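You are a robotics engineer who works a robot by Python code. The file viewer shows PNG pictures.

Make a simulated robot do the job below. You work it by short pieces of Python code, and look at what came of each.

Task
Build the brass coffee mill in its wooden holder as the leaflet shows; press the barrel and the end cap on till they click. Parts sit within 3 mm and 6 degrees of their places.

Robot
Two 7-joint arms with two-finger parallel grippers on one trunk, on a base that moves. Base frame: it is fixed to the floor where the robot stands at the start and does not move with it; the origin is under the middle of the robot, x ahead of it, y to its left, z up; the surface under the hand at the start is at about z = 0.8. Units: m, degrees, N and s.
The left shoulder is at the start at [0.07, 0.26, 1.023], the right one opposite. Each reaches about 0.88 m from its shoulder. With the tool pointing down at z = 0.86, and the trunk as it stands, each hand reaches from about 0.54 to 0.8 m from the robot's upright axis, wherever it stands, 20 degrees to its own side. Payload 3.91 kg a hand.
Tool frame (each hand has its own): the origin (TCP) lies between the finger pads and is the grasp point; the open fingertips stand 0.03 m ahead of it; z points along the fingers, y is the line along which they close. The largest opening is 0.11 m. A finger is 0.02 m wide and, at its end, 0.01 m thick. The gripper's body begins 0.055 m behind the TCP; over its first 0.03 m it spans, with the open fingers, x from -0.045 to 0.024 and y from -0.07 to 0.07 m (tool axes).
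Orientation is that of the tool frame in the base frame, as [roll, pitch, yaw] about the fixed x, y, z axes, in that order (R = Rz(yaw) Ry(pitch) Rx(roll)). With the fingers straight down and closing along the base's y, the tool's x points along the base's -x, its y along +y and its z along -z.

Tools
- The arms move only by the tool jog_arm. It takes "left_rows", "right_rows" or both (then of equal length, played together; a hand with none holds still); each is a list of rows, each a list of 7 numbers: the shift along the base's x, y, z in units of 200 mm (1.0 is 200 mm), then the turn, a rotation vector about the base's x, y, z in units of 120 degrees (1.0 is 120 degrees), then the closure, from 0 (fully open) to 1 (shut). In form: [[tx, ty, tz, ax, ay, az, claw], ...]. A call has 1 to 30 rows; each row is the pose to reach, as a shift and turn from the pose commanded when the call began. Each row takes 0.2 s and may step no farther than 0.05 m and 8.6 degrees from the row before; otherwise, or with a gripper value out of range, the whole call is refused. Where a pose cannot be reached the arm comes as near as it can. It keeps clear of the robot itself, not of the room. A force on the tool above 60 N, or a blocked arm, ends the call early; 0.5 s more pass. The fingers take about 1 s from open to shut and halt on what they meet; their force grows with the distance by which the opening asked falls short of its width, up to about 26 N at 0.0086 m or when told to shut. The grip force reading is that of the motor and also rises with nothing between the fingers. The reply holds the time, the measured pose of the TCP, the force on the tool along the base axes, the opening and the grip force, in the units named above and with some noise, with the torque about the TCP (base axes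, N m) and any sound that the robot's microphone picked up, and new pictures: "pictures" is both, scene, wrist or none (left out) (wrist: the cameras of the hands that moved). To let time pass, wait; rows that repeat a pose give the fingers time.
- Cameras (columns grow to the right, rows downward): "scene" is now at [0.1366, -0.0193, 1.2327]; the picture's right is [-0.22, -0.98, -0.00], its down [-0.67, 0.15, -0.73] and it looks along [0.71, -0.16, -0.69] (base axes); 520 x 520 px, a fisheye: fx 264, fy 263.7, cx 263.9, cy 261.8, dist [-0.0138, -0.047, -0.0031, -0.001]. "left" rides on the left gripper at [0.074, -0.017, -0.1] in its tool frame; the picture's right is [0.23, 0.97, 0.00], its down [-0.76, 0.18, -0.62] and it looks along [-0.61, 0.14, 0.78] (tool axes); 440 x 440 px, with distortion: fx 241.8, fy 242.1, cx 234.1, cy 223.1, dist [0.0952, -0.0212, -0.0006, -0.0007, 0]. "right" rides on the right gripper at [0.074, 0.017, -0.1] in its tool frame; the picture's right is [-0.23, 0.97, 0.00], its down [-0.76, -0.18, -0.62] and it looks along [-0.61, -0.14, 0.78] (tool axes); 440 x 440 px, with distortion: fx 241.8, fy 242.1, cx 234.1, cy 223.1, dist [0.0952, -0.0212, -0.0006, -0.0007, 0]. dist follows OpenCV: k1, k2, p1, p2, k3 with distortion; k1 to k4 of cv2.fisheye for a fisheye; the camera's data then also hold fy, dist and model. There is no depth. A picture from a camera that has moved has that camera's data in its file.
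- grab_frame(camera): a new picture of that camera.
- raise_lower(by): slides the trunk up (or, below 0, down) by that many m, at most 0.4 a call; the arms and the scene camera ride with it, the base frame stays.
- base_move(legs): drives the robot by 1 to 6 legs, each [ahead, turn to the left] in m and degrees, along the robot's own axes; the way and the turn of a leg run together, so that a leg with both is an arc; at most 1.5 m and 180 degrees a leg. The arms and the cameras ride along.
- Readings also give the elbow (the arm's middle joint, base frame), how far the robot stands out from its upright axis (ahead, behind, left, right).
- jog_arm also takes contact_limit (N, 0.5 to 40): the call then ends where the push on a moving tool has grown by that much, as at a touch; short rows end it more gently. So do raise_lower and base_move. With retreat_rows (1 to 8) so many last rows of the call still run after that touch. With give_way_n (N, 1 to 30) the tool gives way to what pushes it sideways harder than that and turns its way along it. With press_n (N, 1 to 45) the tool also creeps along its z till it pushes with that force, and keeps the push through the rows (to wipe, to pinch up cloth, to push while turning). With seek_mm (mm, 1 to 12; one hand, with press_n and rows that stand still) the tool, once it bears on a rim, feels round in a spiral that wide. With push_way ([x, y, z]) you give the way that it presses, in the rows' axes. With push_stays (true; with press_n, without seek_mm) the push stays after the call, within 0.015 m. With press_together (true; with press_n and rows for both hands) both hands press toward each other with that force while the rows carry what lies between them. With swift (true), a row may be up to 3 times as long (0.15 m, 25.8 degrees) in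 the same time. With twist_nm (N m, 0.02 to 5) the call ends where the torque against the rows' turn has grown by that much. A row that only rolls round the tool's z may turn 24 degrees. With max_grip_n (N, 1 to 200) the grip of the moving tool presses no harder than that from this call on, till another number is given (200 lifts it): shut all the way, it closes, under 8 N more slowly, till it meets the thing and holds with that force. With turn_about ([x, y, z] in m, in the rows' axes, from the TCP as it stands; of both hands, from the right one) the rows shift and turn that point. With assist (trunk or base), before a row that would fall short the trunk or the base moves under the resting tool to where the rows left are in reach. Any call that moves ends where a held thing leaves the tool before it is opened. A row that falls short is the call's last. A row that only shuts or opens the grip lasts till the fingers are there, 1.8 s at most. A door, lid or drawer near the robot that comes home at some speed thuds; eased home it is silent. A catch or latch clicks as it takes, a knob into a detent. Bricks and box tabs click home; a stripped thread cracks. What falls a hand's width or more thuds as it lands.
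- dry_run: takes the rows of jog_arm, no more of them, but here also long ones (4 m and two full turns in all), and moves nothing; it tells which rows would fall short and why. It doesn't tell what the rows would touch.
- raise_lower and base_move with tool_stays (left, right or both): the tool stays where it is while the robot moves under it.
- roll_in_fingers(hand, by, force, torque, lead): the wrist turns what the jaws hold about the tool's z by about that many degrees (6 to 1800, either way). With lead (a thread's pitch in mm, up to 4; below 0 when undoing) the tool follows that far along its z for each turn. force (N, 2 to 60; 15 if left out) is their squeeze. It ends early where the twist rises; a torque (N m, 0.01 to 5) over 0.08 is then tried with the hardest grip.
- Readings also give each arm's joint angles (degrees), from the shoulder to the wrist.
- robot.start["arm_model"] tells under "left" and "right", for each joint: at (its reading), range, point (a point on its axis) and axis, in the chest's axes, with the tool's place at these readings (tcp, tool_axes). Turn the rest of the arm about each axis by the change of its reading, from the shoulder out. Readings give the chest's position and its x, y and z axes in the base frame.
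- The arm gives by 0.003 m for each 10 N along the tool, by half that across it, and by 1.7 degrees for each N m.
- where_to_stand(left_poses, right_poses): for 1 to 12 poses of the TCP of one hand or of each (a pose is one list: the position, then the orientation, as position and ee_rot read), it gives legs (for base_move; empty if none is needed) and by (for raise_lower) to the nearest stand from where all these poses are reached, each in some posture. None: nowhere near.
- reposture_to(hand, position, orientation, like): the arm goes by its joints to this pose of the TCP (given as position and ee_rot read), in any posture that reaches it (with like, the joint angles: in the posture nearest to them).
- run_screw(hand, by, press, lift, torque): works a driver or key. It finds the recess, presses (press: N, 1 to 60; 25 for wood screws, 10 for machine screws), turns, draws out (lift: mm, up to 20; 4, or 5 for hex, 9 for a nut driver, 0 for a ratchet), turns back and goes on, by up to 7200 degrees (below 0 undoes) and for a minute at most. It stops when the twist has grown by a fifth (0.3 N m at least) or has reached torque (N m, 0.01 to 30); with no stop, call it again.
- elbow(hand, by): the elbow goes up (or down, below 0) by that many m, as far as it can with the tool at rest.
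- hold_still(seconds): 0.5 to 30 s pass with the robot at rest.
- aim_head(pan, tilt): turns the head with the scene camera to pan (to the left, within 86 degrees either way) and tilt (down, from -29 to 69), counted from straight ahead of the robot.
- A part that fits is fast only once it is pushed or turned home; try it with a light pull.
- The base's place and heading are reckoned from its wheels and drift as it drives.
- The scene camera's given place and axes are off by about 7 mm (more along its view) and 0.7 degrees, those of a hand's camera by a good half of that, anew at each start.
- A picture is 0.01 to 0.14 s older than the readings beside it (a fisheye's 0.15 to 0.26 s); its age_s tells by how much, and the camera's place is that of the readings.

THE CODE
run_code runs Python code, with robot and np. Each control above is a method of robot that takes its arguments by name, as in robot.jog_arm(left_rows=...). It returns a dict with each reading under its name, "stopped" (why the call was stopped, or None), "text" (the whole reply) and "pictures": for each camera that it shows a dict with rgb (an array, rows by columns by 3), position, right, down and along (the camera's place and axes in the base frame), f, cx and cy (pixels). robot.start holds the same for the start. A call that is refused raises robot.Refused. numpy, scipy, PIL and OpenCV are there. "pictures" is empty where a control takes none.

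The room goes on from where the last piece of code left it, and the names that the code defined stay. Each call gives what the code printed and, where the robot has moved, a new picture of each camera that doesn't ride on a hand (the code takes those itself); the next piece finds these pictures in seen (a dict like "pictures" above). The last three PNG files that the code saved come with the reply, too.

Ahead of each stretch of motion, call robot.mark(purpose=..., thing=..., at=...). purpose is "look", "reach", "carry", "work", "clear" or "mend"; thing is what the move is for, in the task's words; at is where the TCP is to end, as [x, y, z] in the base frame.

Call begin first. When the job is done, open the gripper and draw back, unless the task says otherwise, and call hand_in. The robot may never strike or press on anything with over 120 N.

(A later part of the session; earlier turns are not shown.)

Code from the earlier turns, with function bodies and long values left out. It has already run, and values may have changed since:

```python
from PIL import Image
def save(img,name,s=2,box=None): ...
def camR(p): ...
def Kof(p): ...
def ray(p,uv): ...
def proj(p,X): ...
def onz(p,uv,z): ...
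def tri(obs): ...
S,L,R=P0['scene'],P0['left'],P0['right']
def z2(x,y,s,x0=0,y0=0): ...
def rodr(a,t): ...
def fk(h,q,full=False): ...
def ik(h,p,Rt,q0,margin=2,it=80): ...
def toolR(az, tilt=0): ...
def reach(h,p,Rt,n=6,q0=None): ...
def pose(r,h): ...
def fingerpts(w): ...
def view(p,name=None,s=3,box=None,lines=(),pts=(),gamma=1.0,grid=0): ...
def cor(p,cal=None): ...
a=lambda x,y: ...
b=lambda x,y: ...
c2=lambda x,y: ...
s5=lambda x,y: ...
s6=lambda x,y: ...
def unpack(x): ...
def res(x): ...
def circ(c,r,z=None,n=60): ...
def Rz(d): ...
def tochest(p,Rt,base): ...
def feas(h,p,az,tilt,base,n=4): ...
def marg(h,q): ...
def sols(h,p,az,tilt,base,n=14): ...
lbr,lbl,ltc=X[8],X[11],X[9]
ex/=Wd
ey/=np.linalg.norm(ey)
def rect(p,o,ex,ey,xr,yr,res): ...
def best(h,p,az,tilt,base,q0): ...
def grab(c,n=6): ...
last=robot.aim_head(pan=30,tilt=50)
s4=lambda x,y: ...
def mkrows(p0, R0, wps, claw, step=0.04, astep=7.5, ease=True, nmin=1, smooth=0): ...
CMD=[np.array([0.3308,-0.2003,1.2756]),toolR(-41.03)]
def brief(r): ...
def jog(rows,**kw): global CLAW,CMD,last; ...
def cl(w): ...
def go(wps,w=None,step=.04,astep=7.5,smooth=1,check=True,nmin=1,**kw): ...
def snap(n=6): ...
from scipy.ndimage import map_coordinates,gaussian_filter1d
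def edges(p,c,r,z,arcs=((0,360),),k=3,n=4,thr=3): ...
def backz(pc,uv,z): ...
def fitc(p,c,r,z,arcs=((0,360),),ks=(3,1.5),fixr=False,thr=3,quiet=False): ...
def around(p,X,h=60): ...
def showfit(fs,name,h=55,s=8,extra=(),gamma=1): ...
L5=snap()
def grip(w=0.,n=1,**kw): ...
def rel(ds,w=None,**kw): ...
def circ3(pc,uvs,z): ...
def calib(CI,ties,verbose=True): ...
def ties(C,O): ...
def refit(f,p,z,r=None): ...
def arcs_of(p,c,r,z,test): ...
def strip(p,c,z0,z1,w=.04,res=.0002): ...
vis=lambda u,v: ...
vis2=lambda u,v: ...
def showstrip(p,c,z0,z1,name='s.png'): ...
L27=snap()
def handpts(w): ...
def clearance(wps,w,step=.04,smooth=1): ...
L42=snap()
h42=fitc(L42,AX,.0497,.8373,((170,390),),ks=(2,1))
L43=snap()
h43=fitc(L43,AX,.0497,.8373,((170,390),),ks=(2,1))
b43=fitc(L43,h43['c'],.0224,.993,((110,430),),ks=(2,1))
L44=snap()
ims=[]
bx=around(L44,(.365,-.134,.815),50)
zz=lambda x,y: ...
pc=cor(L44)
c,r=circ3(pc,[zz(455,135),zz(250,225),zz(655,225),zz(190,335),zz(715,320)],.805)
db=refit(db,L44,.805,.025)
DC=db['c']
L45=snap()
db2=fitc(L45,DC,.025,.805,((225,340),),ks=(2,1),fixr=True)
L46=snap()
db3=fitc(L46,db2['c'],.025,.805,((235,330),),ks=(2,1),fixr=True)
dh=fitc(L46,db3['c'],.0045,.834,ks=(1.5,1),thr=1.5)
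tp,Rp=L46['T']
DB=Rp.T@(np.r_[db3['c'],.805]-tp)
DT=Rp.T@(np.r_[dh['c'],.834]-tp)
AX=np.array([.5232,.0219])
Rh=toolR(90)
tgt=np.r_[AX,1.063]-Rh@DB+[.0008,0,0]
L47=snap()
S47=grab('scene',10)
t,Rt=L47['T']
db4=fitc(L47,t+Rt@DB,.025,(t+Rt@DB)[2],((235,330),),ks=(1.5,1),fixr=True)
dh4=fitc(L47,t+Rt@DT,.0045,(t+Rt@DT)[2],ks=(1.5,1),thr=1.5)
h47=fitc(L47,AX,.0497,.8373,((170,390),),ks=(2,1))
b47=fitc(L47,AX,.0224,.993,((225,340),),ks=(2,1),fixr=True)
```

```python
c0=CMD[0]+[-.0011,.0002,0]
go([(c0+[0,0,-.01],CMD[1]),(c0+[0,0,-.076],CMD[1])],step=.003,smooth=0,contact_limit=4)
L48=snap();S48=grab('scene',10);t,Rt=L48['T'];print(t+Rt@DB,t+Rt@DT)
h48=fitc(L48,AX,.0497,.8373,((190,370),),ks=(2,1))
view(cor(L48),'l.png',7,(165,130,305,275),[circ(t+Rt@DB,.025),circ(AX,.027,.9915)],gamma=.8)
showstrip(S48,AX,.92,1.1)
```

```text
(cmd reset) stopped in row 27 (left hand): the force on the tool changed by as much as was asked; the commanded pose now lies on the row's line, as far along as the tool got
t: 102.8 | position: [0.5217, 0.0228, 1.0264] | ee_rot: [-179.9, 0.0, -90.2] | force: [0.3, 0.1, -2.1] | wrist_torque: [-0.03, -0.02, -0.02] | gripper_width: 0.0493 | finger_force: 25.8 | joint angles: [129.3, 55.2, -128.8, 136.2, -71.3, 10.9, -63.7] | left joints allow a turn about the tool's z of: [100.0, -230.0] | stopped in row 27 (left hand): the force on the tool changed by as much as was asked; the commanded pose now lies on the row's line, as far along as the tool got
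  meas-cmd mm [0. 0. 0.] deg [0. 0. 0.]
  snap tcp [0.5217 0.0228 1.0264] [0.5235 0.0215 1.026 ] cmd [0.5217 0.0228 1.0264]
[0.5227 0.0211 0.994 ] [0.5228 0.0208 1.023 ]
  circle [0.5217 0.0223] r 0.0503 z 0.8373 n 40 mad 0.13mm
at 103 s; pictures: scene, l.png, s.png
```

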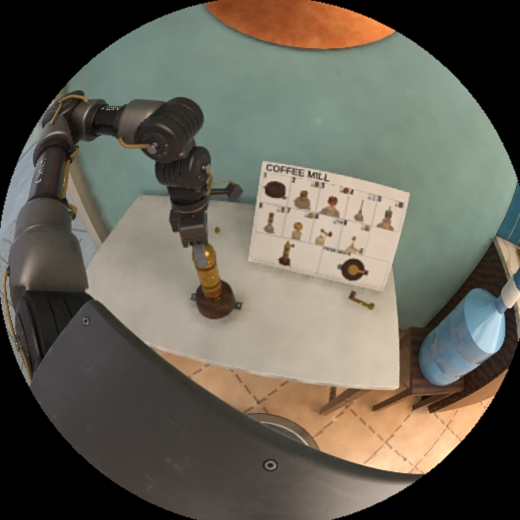

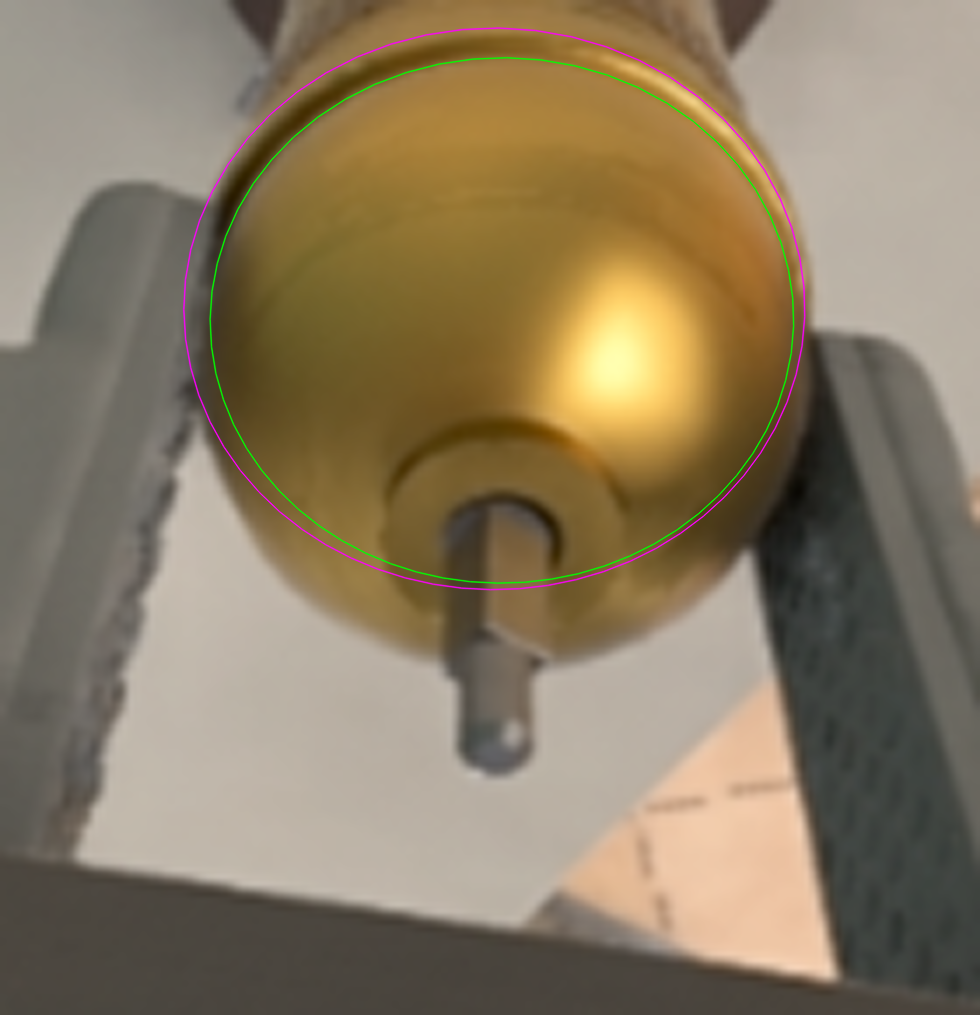

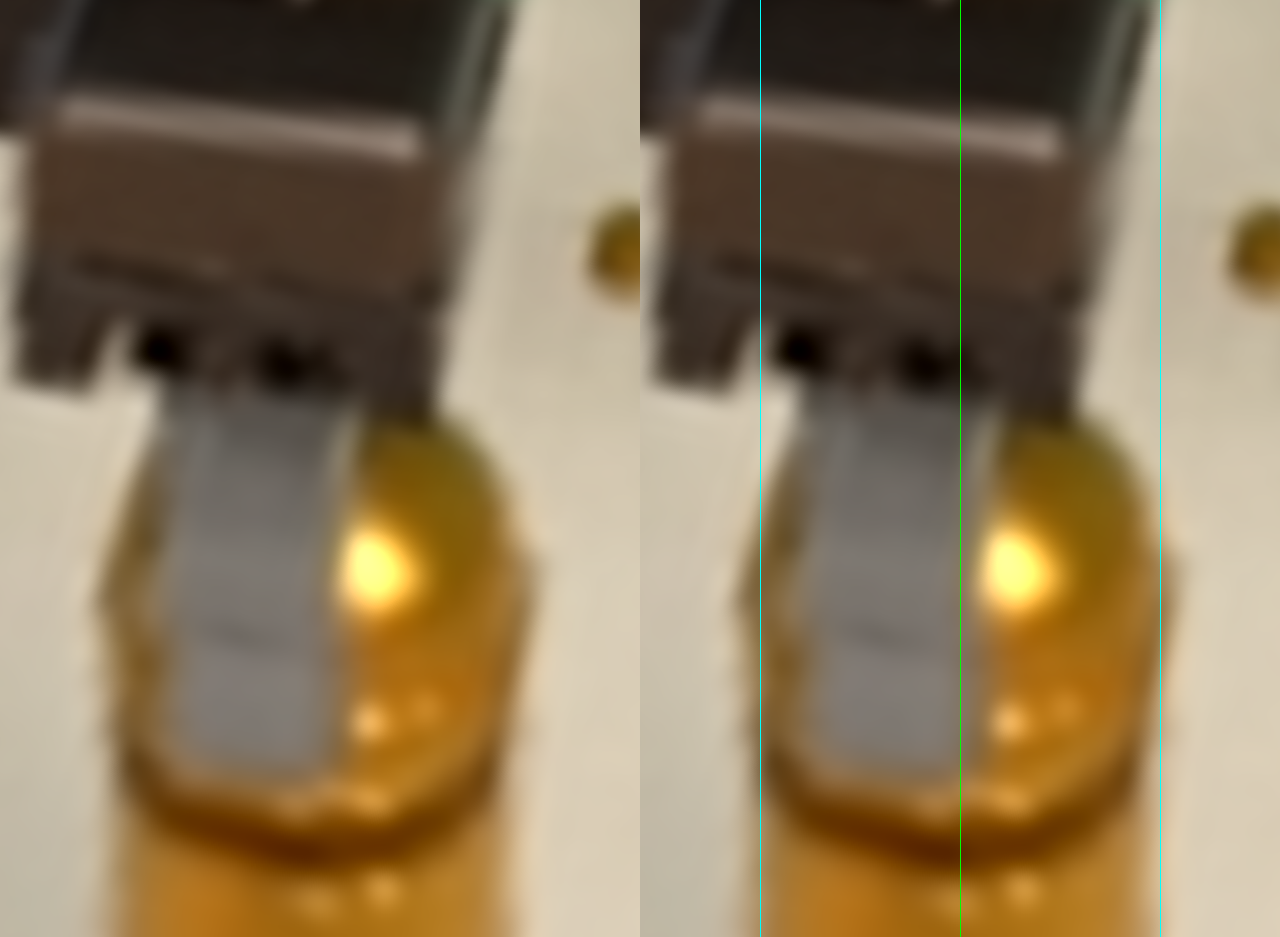

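```python
robot.mark(purpose='clear',thing='domed lid',at=[.523,.022,1.1])
grip(.066)
L49=snap();CMD[0]=(L48['T'][0]+L49['T'][0])/2
def square(c,z,a,s=.00265): return np.array([[c[0]+s*2**.5*np.cos(np.radians(a+45+90*k)),c[1]+s*2**.5*np.sin(np.radians(a+45+90*k)),z] for k in range(5)])
view(cor(L49),'l0.png',18,(212,192,262,246),gamma=.9)
robot.mark(purpose='reach',thing='crank',at=[.424,-.403,.832])
go([(CMD[0]+[0,0,.085],toolR(90)),((.45,-.2,1.08),toolR(70)),((.423,-.402,.95),toolR(50)),((.423,-.402,.89),toolR(50))],w=.06,step=.04)
L50=snap();view(cor(L50),'l.png',2)
view(cor(L50),'l2.png',6,(150,110,310,280),gamma=.8)
```

```text
t: 103.3 | position: [0.5217, 0.0227, 1.0263] | ee_rot: [-179.9, 0.0, -90.2] | force: [-0.6, -0.4, 0.4] | mean force: [-0.1, 0.29, -0.5] | wrist_torque: [-0.05, -0.01, -0.02] | gripper_width: 0.0663 | finger_force: 0.0 | joint angles: [129.2, 55.2, -128.8, 136.1, -71.2, 10.9, -63.8] | left joints allow a turn about the tool's z of: [100.0, -230.0]
  meas-cmd mm [ 0.  -0.1 -0.1] deg [0. 0. 0.]
  snap tcp [0.5217 0.0227 1.0263] [0.5235 0.0214 1.0259] cmd [0.5217 0.0228 1.0264]
t: 107.0 | position: [0.4237, -0.3998, 0.8893] | ee_rot: [-180.0, 0.2, -129.9] | force: [0.1, -0.2, 0.7] | wrist_torque: [0.03, -0.01, -0.01] | gripper_width: 0.0604 | finger_force: 0.0 | joint angles: [96.2, -13.9, -126.3, 58.4, -59.5, 24.1, -101.8] | left joints allow a turn about the tool's z of: [80.0, -290.0]
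  meas-cmd mm [ 0.7  2.2 -0.7] deg [ 0.15 -0.13  0.1 ]
  snap tcp [ 0.4237 -0.3998  0.8893] [ 0.4225 -0.4018  0.8899] cmd [ 0.423 -0.402  0.89 ]
at 107 s; pictures: scene, l0.png, l.png, l2.png
```

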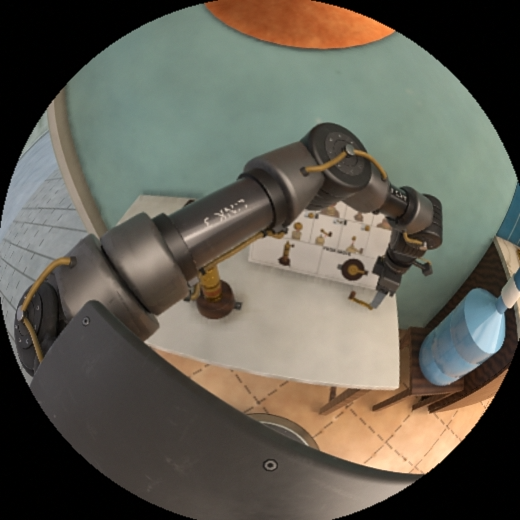

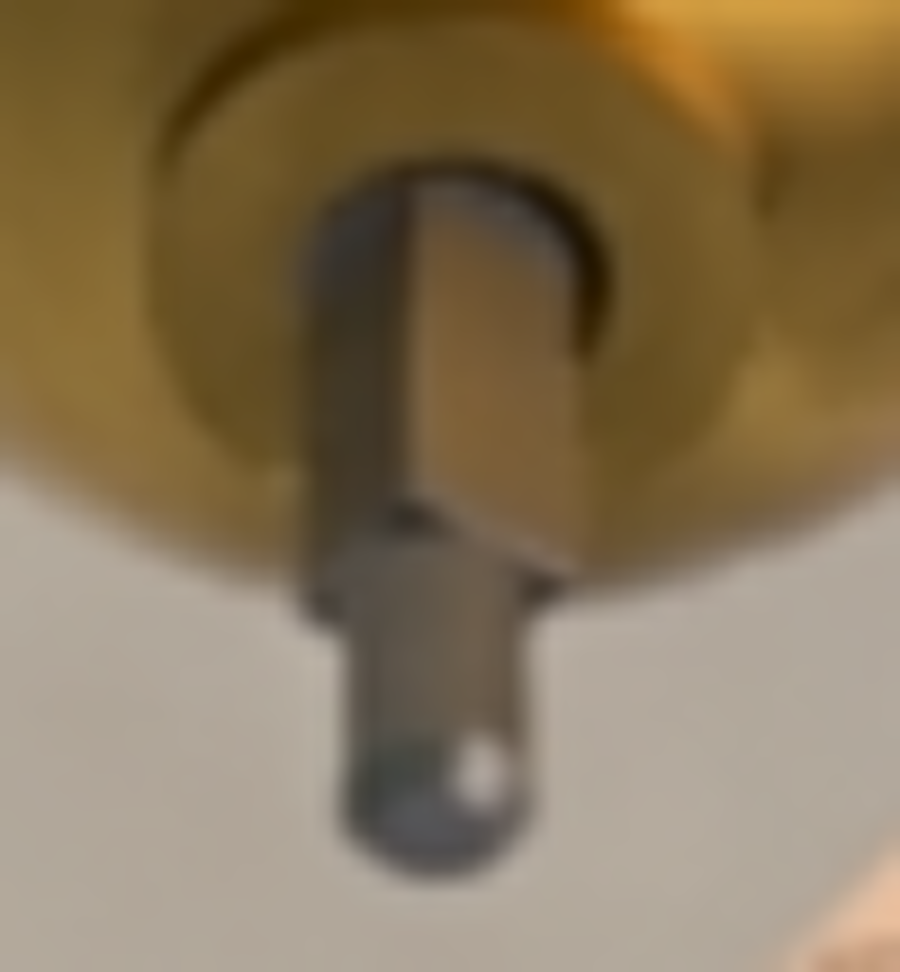

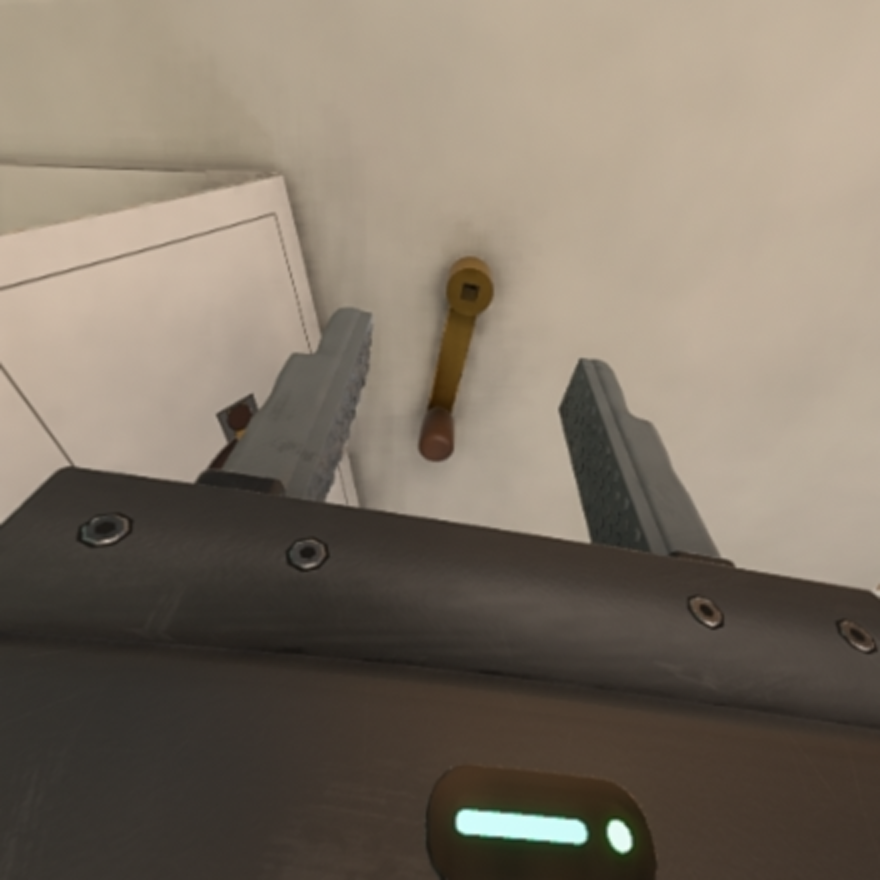

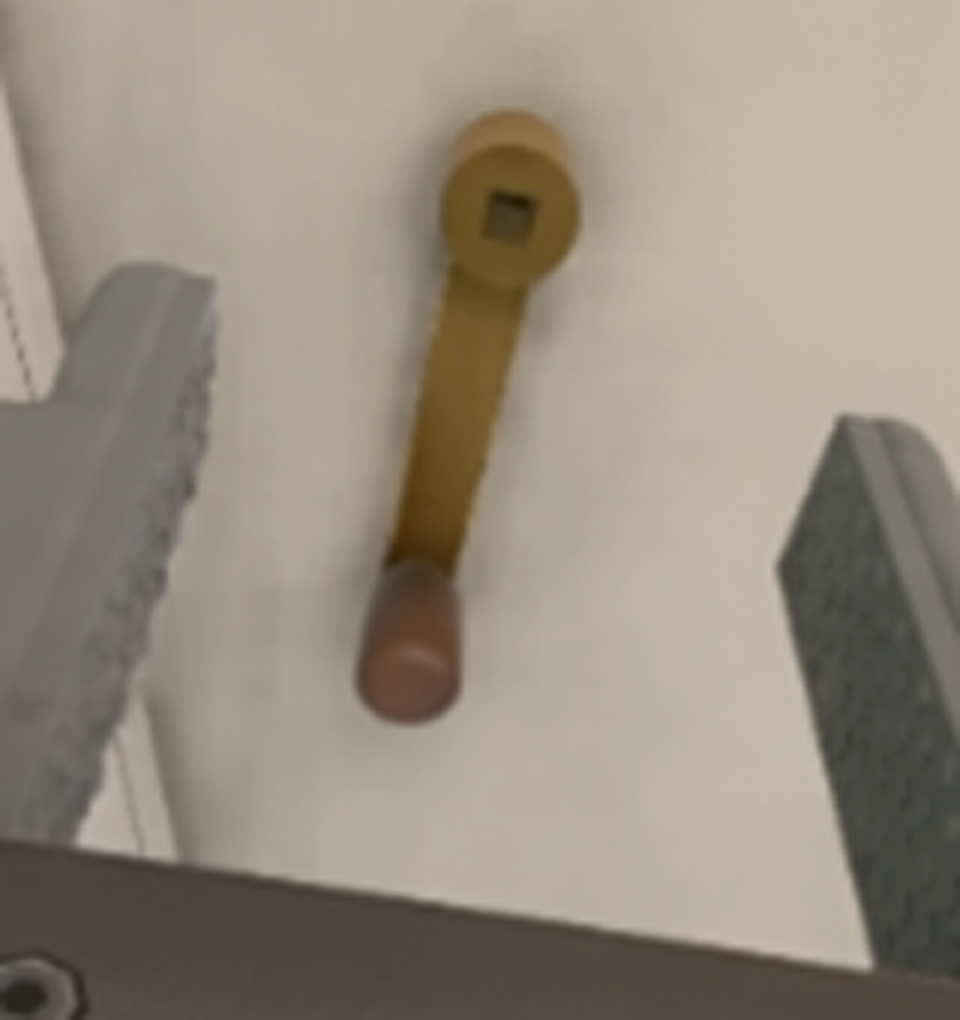

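```python
hdg=lambda v:np.degrees(np.arctan2(v[1],v[0]))
zz=lambda x,y:z2(x,y,18,212,192);pc=cor(L49)
q=backz(pc,np.array([zz(295,612),zz(410,490),zz(582,582)]),1.036);print('shaft sq',hdg(q[0]-q[1]),hdg(q[2]-q[1]),hdg(q[2]-q[0]),np.linalg.norm(q[0]-q[1]),np.linalg.norm(q[2]-q[1]),(q[0]+q[2])/2)
q=ray(pc,[zz(302,400),zz(410,400),zz(583,400)]);a_=[hdg(v) for v in q];print(a_,'by widths',a_[1]-np.degrees(np.arctan2(a_[1]-a_[0],a_[2]-a_[1])),np.mean([a_[0],a_[2]])-np.degrees(np.arctan2(a_[1]-a_[0],a_[2]-a_[1])))
print('tip',onz(pc,zz(435,828),1.0455),'boss',circ3(pc,[zz(143,265),zz(765,270),zz(455,15),zz(220,450),zz(690,440)],1.023))
zz=lambda x,y:z2(x,y,6,150,110);pc=cor(L50)
for z in (.809,.811,.813): print(z,circ3(pc,[zz(440,213),zz(582,215),zz(511,144),zz(512,286)],z))
c,r=circ3(pc,[zz(440,213),zz(582,215),zz(511,144),zz(512,286)],.811)
hb=fitc(L50,c,r,.8,((185,300),),ks=(1,1),fixr=True)
def lineedge(p,a,b,z,k=2):
    pc=cor(p);s=np.linspace(0,1,30)[:,None];u=np.array(a)*(1-s)+np.array(b)*s;d=(np.array(b)-a);d/=np.linalg.norm(d);nn=np.array([d[1],-d[0]])
    o=np.arange(-k-1,k+1.01,.1);pts=u[:,None,:]+o[None,:,None]*nn
    v=np.stack([map_coordinates(p['f32'][...,ch],[pts[...,1],pts[...,0]],order=3) for ch in range(3)],-1)
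    g=np.linalg.norm(gaussian_filter1d(v,3,axis=1,order=1),axis=2);e=pts[np.arange(30),10+g[:,10:-10].argmax(1)]
    Xe=backz(pc,e,z)[:,:2];m=Xe.mean(0);w=np.linalg.svd(Xe-m)[2][0];w*=np.sign(w@(Xe[-1]-Xe[0]));return m,hdg(w)
e1=lineedge(L50,zz(444,290),zz(392,540),.804);e2=lineedge(L50,zz(524,310),zz(462,555),.804);print(e1,e2,hdg((e1[0]+e2[0])/2-hb['c']))
q=backz(pc,np.array([zz(491,189),zz(539,197),zz(528,245),zz(481,236)]),.811);print([(round(hdg(q[i]-q[i-1]),1),round(np.linalg.norm(q[i]-q[i-1]),4)) for i in range(4)])
```

```text
shaft sq 66.12828916610206 158.5402854474105 -159.50355663944194 0.005099451659795618 0.0054526023054133265 [0.5229 0.0216 1.036 ]
[np.float64(100.11867223299397), np.float64(102.4770059238463), np.float64(106.25257329888792)] by widths 70.48685842286034 71.19547526495498
tip [0.5231 0.0211 1.0455] boss (array([0.5226, 0.0208]), np.float64(0.008927448866196838))
0.809 (array([ 0.4227, -0.403 ]), np.float64(0.008917827133561648))
0.811 (array([ 0.4224, -0.4037]), np.float64(0.008817941434027893))
0.813 (array([ 0.422 , -0.4045]), np.float64(0.008718055734539562))
  circle [ 0.4224 -0.4042] r 0.0088 z 0.8000 n 29 mad 0.06mm
(array([ 0.4487, -0.3817]), np.float64(50.32264849818508)) (array([ 0.4404, -0.3743]), np.float64(49.247588506859415)) 49.75205115745294
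[(np.float64(-129.5), np.float64(0.006)), (np.float64(143.6), np.float64(0.006)), (np.float64(50.8), np.float64(0.0061)), (np.float64(-38.0), np.float64(0.006))]
at 107 s; pictures: none, as the robot has not moved
```

```python
go([((.4223,-.4053,.8333),toolR(50))],w=.036,step=.018)
L51=snap();t,Rt=L51['T']
ht=fitc(L51,(.4224,-.4041),.0088,.812,ks=(2.5,1));hb=fitc(L51,ht['c'],ht['r'],.8,((185,300),),ks=(1.5,1),fixr=True)
showfit([ht,hb],'l.png',55,9,[square(ht['c'],.812,49.8,.003)],gamma=.8);print(t)
```

```text
t: 108.6 | position: [0.4219, -0.4039, 0.8321] | ee_rot: [-180.0, 0.2, -129.9] | force: [0.8, -0.2, 0.4] | wrist_torque: [-0.03, 0.04, 0.04] | gripper_width: 0.0364 | finger_force: 0.2 | joint angles: [87.9, -16.2, -126.9, 48.8, -60.0, 21.3, -107.3] | left joints allow a turn about the tool's z of: [80.0, -310.0]
  meas-cmd mm [-0.4  1.4 -1.2] deg [ 0.15 -0.13  0.1 ]
  snap tcp [ 0.4219 -0.4039  0.8321] [ 0.4227 -0.4046  0.8324] cmd [ 0.4223 -0.4053  0.8333]
  circle [ 0.4215 -0.4047] r 0.0088 z 0.8120 n 84 mad 0.07mm
  circle [ 0.4215 -0.4045] r 0.0088 z 0.8000 n 29 mad 0.00mm
[ 0.4223 -0.4042  0.8322]
at 109 s; pictures: scene, l.png
```

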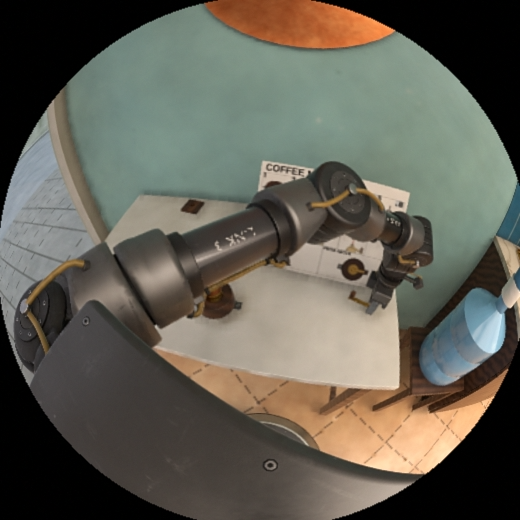

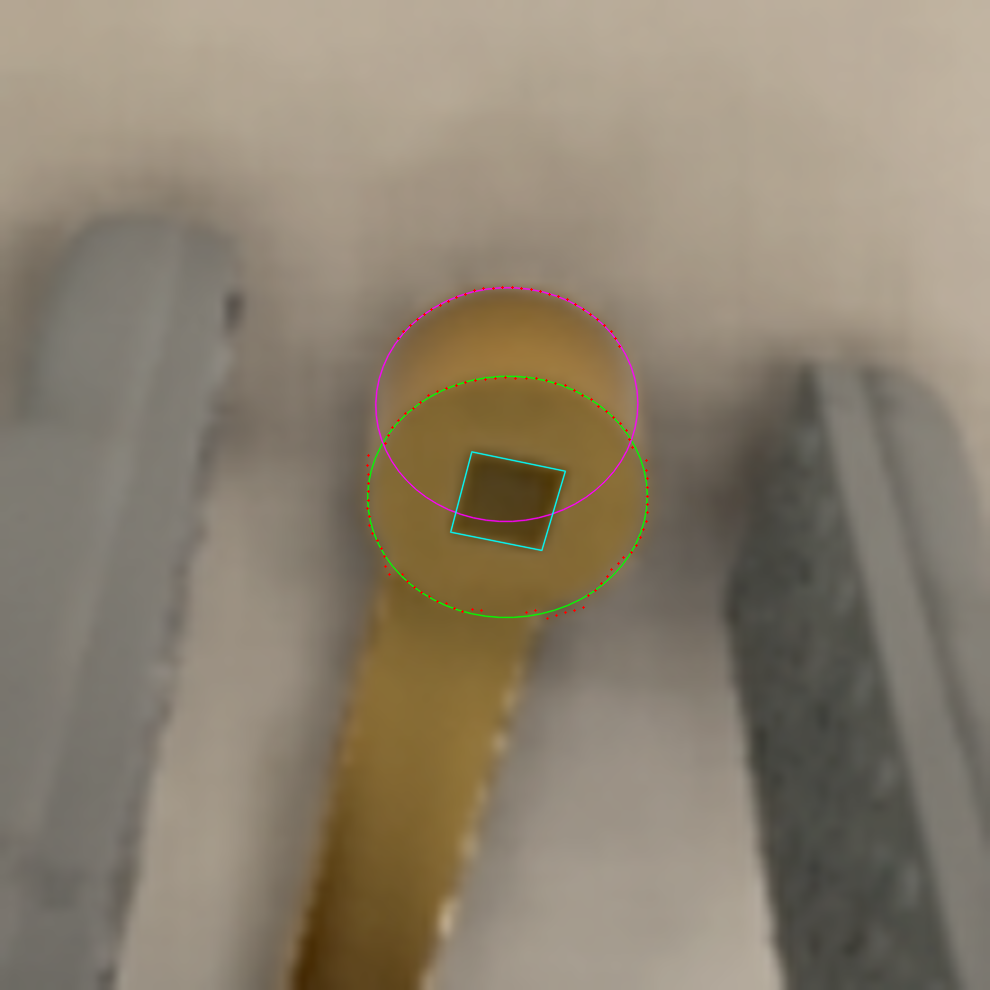

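```python
grip(0)
assert .015<last['left_gripper_width']<.02
L52=snap();ht2=fitc(L52,ht['c'],.0088,.812,((190,290),(10,110)),ks=(1.5,1),fixr=True);hb2=fitc(L52,ht2['c'],.0088,.8,((195,290),),ks=(1.5,1),fixr=True)
tp,Rp=L52['T'];HB=Rp.T@(np.r_[hb2['c'],.8]-tp);HT=Rp.T@(np.r_[ht2['c'],.812]-tp);print(HB,HT)
robot.mark(purpose='carry',thing='crank onto the square of the shaft',at=[.523,.021,1.055])
AX=np.array([.523,.0214]);Rh=toolR(249);tgt=np.r_[AX,1.076]-Rh@HB
rows=np.array(mkrows(CMD[0],CMD[1],[((.424,-.40,.90),CMD[1]),((.48,-.14,1.11),CMD[1]),(tgt,CMD[1])],1,step=.04,smooth=1,nmin=29))
wt=np.ones(29);wt[0]=0;wt[1]=.5;wt[-1]=.5;rows[:,5]=np.cumsum(wt)/wt.sum()*199/120
d=robot.dry_run(left_rows=rows.tolist());print(d['text']);assert 'every row is in reach' in d['text']
jog(rows.tolist())
L53=snap();S53=grab('scene',10);t,Rt=L53['T'];print(t+Rt@HB,t+Rt@HT)
hb3=fitc(L53,t+Rt@HB,.0088,(t+Rt@HB)[2],((34,129),),ks=(1.5,1),fixr=True)
h53=fitc(L53,AX,.0497,.8373,((-20,180),),ks=(2,1))
Image.fromarray(np.hstack([view(cor(L52),None,6,(170,110,300,290),gamma=.8),view(cor(L53),None,6,(170,110,300,290),[circ(AX,.009,1.023),circ(AX,.0016,1.0455),circ(t+Rt@HB,.0088)],gamma=.8)])).save('l.png')
view(cor(L53),'l2.png',18,(212,155,262,210),gamma=.9)
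showstrip(S53,AX,.97,1.15)
```

```text
t: 109.4 | position: [0.4218, -0.4041, 0.8321] | ee_rot: [-180.0, 0.1, -129.9] | force: [0.3, -0.1, 0.5] | mean force: [-0.07, 0.41, 0.21] | wrist_torque: [0.0, 0.0, -0.02] | gripper_width: 0.017 | finger_force: 25.9 | joint angles: [87.9, -16.2, -126.9, 48.7, -60.0, 21.3, -107.4] | left joints allow a turn about the tool's z of: [80.0, -310.0]
  meas-cmd mm [-0.5  1.2 -1.2] deg [ 0.08 -0.06  0.1 ]
  snap tcp [ 0.4218 -0.4041  0.8321] [ 0.4226 -0.4048  0.8324] cmd [ 0.4223 -0.4053  0.8333]
  circle [ 0.4219 -0.4054] r 0.0088 z 0.8120 n 47 mad 0.13mm
  circle [ 0.422  -0.4051] r 0.0088 z 0.8000 n 24 mad 0.01mm
[ 0.0007 -0.0003  0.0322] [ 0.0009 -0.0004  0.0202]
every row is in reach
t: 115.7 | position: [0.5231, 0.0226, 1.1065] | ee_rot: [-179.6, -0.2, 69.1] | force: [-0.3, -0.2, -0.6] | wrist_torque: [0.02, -0.02, 0.02] | gripper_width: 0.017 | finger_force: 26.2 | joint angles: [142.2, 53.8, -127.2, 133.9, -75.7, 25.9, 93.6] | left joints allow a turn about the tool's z of: [260.0, -70.0]
  meas-cmd mm [ 0.   1.9 -1.7] deg [0.33 0.3  0.1 ]
  snap tcp [0.5231 0.0226 1.1065] [0.5243 0.0228 1.1082] cmd [0.5231 0.0207 1.1082]
[0.5235 0.0236 1.0751] [0.5236 0.0238 1.0871]
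  circle [0.5235 0.0236] r 0.0088 z 1.0751 n 23 mad 0.06mm
  circle [0.5222 0.0209] r 0.0502 z 0.8373 n 50 mad 0.10mm
at 116 s; pictures: scene, l.png, l2.png, s.png
```

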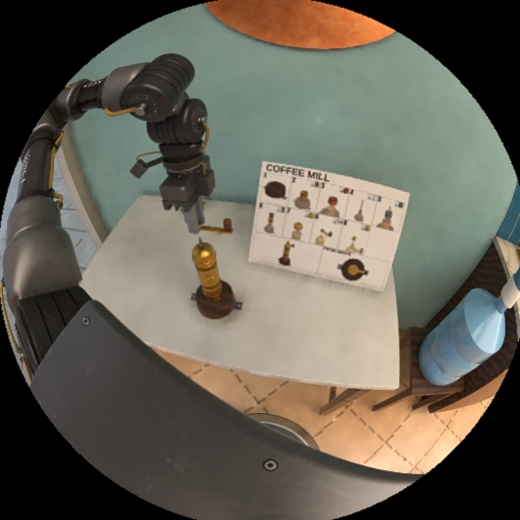

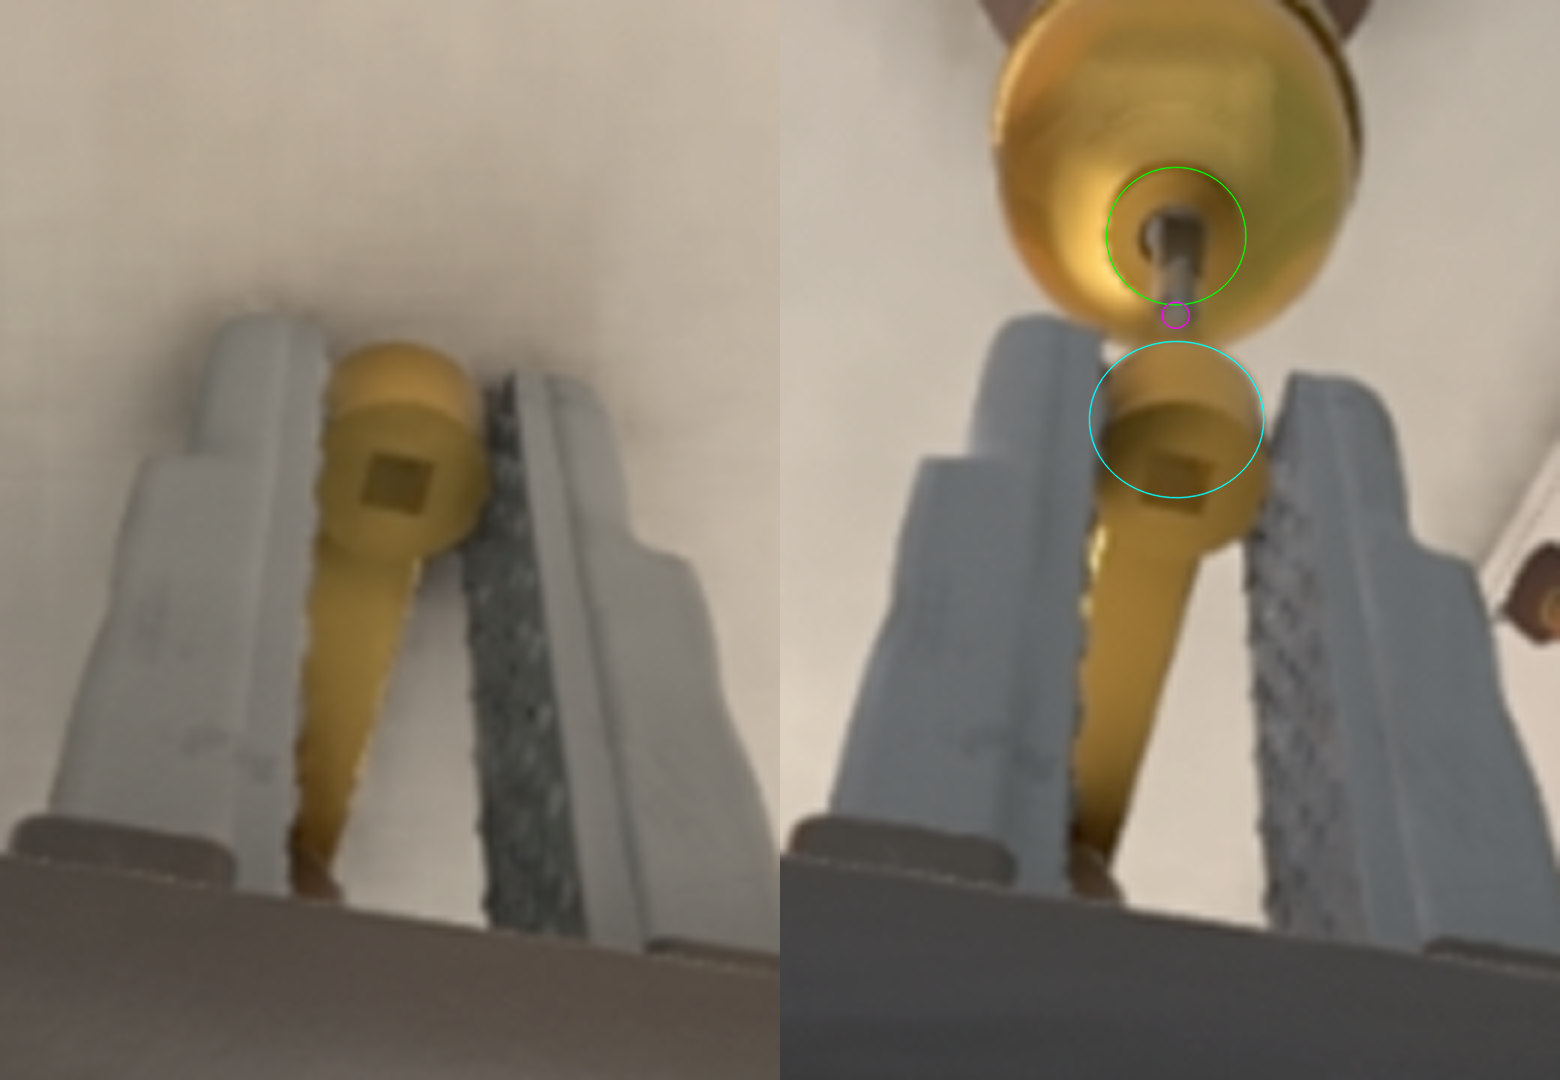

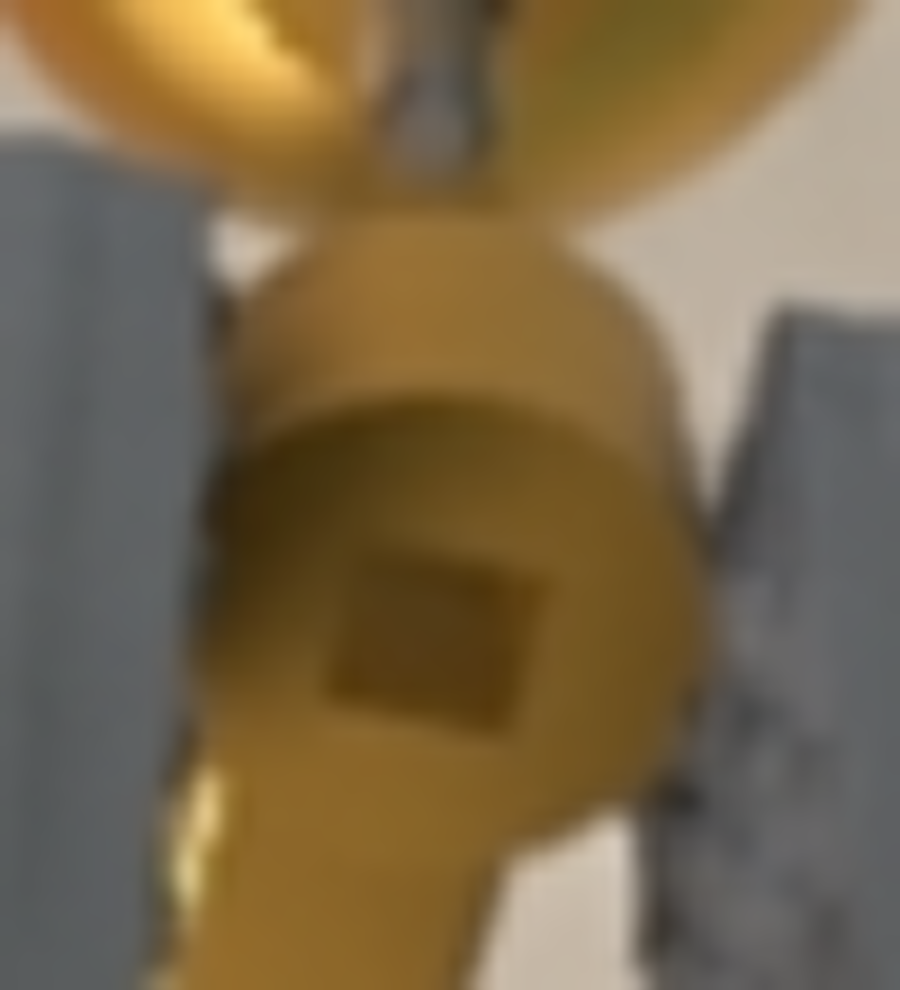

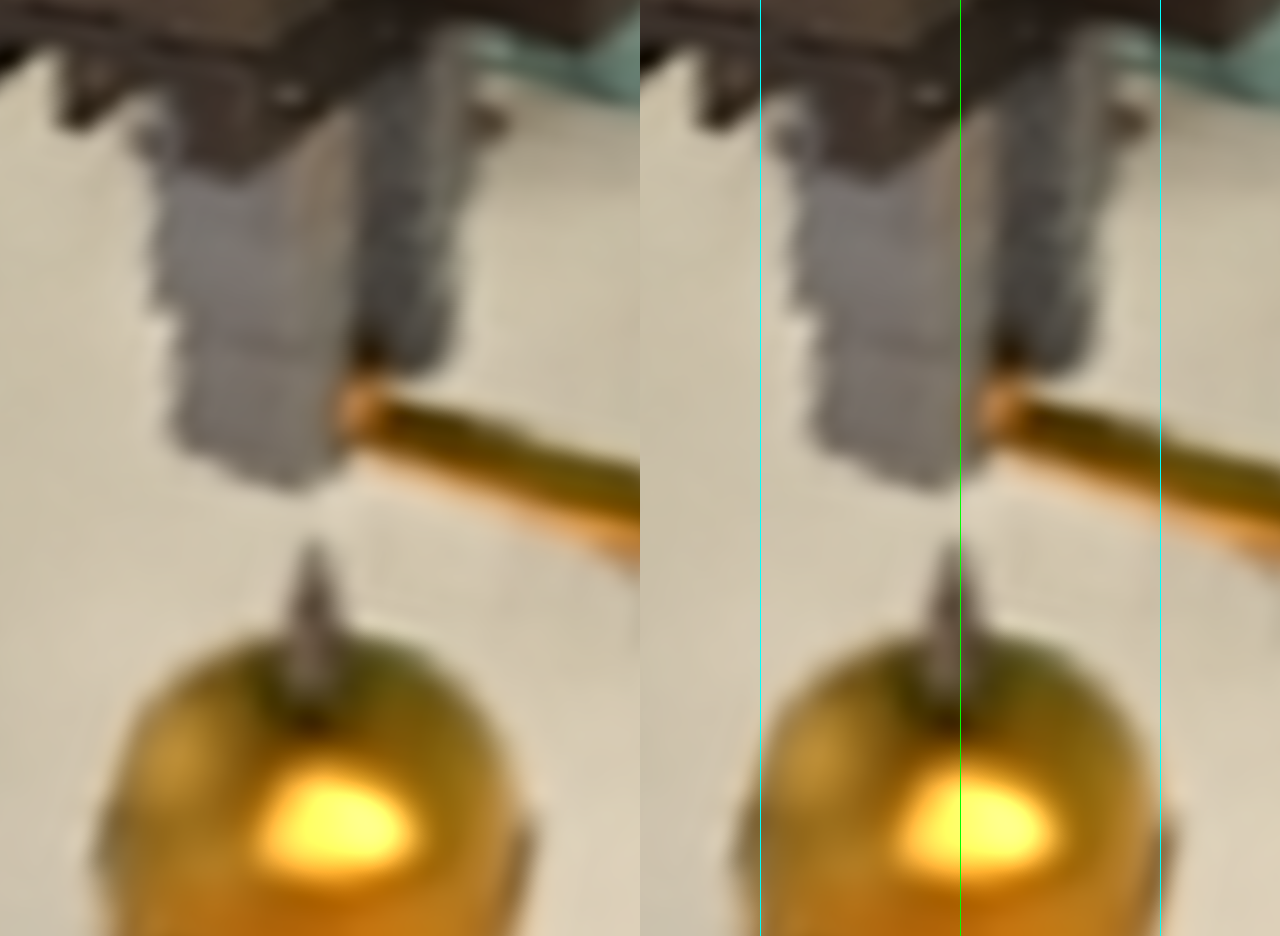

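```python
pc=cor(L53);tip53=onz(pc,z2(436,142,18,212,155),1.0455);print(tip53,tri([(cor(L49),z2(435,828,18,212,192)),(pc,z2(436,142,18,212,155))]))
bd53=fitc(L53,AX,.027,.9915,((-15,20),(145,180)),ks=(1.5,1));bs53=fitc(L53,AX,.009,1.022,((30,140),),ks=(1.5,1),fixr=True)
view(pc,'l0.png',18,(212,122,262,172),[circ(tip53,.0016),square(tip53,1.036,69.5),square(tip53,1.023,69.5)],bs53['e'],gamma=.9)
d=np.r_[tip53[:2]-hb3['c'],1.0495-hb3['z']];print(d)
go([(CMD[0]+d,CMD[1])],step=.012)
L54=snap();t,Rt=L54['T'];print(t+Rt@HB,t+Rt@HT)
h54=fitc(L54,AX,.0497,.8373,((-10,175),),ks=(2,1));bd54=fitc(L54,AX,.027,.9915,((-15,20),(145,180)),ks=(1.5,1));bs54=fitc(L54,bs53['c'],.009,1.022,((30,140),),ks=(1.5,1),fixr=True)
view(cor(L54),'l.png',14,(202,132,272,202),[circ(t+Rt@HB,.009,1.023),circ(t+Rt@HB,.0045,1.023)],bs54['e'],gamma=.9)
```

```text
[0.5232 0.0211 1.0455] (array([0.5231, 0.0211, 1.0455]), [array([-0.1, -0. ]), array([-0.1,  0. ])])
  circle [0.5231 0.0201] r 0.0268 z 0.9915 n 15 mad 0.08mm
  circle [0.5227 0.0219] r 0.0090 z 1.0220 n 28 mad 0.05mm
[-0.0004 -0.0025 -0.0256]
t: 116.8 | position: [0.5231, 0.0188, 1.0827] | ee_rot: [-179.6, -0.2, 69.0] | force: [0.2, -0.1, -0.1] | wrist_torque: [-0.02, -0.05, 0.01] | gripper_width: 0.017 | finger_force: 26.6 | joint angles: [138.2, 53.8, -127.5, 134.7, -74.0, 21.5, 94.7] | left joints allow a turn about the tool's z of: [260.0, -70.0]
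  meas-cmd mm [0.4 0.7 0.1] deg [0.33 0.3  0.  ]
  snap tcp [0.5231 0.0188 1.0827] [0.5237 0.0198 1.0832] cmd [0.5227 0.0181 1.0826]
[0.5232 0.0202 1.0507] [0.5233 0.0204 1.0627]
  circle [0.5222 0.0202] r 0.0503 z 0.8373 n 47 mad 0.10mm
  circle [0.5229 0.0195] r 0.0270 z 0.9915 n 17 mad 0.05mm
  circle [0.5226 0.0214] r 0.0090 z 1.0220 n 28 mad 0.06mm
at 117 s; pictures: scene, l0.png, l.png
```

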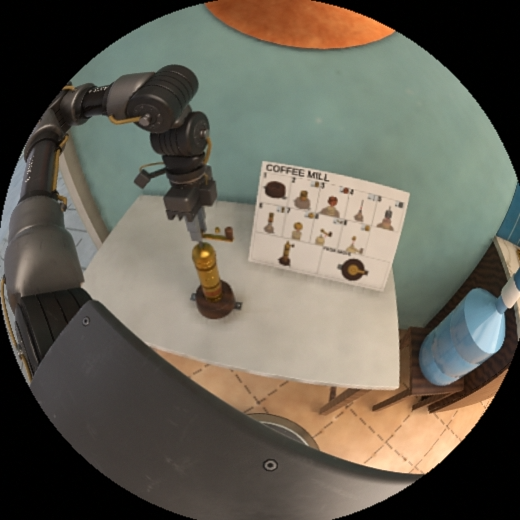

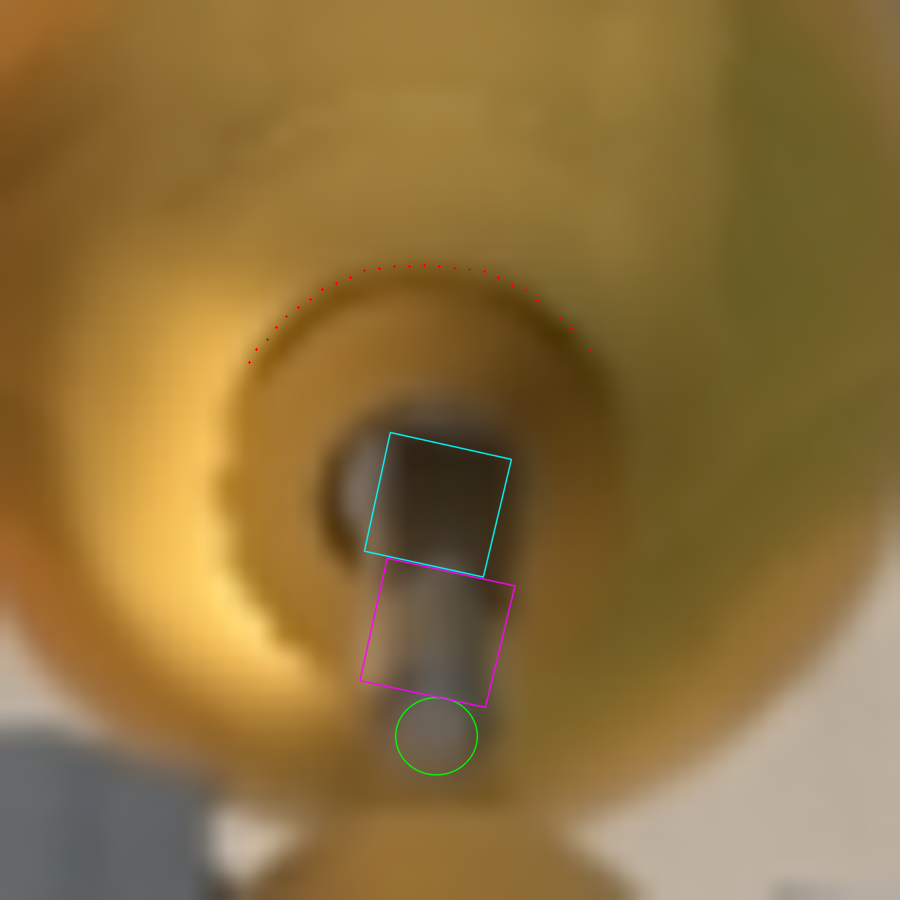

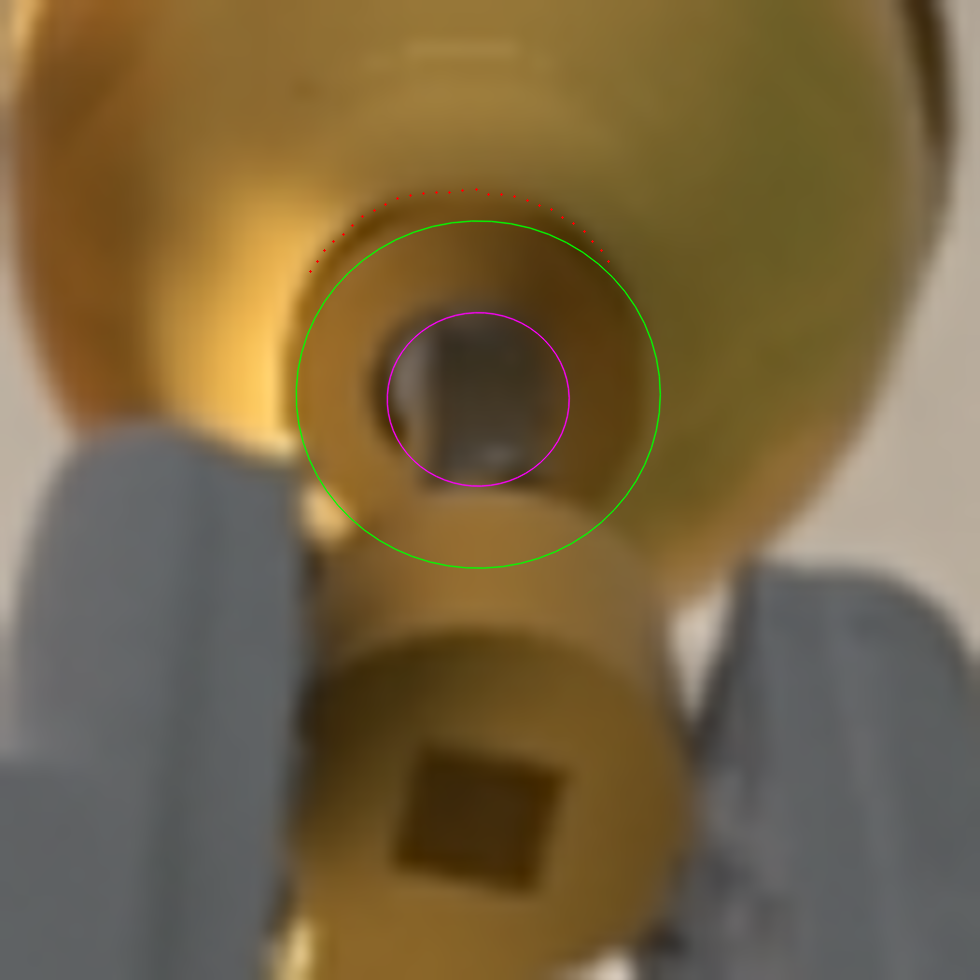

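```python
c0=CMD[0]+[-.0001,.0003,0]
go([(c0+[0,0,-.001],CMD[1]),(c0+[0,0,-.032],CMD[1])],step=.0018,smooth=0,contact_limit=4)
L55=snap();S55=grab('scene',10);t,Rt=L55['T'];print(t+Rt@HB,t+Rt@HT)
h55=fitc(L55,AX,.0497,.8373,((0,165),),ks=(2,1));bd55=fitc(L55,bd54['c'],.027,.9915,((-15,20),(145,180)),ks=(1.5,1))
view(cor(L55),'l.png',9,(187,130,287,260),gamma=.9)
showstrip(S55,AX,.94,1.12)
```

```text
(cmd reset) stopped in row 18 (left hand): the force on the tool changed by as much as was asked; the commanded pose now lies on the row's line, as far along as the tool got
t: 120.8 | position: [0.5226, 0.0192, 1.0565] | ee_rot: [-179.6, -0.2, 69.0] | force: [0.7, 0.8, 1.0] | wrist_torque: [0.02, -0.03, -0.02] | gripper_width: 0.017 | finger_force: 25.9 | joint angles: [134.1, 54.4, -128.0, 135.4, -72.7, 16.9, 95.2] | left joints allow a turn about the tool's z of: [260.0, -70.0] | stopped in row 18 (left hand): the force on the tool changed by as much as was asked; the commanded pose now lies on the row's line, as far along as the tool got
  meas-cmd mm [0. 0. 0.] deg [0. 0. 0.]
  snap tcp [0.5226 0.0192 1.0565] [0.5228 0.0198 1.0559] cmd [0.5226 0.0192 1.0565]
[0.5225 0.0204 1.024 ] [0.5226 0.0206 1.036 ]
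  circle [0.5218 0.0202] r 0.0502 z 0.8373 n 42 mad 0.08mm
  circle [0.5226 0.0195] r 0.0269 z 0.9915 n 16 mad 0.09mm
at 121 s; pictures: scene, l.png, s.png
```

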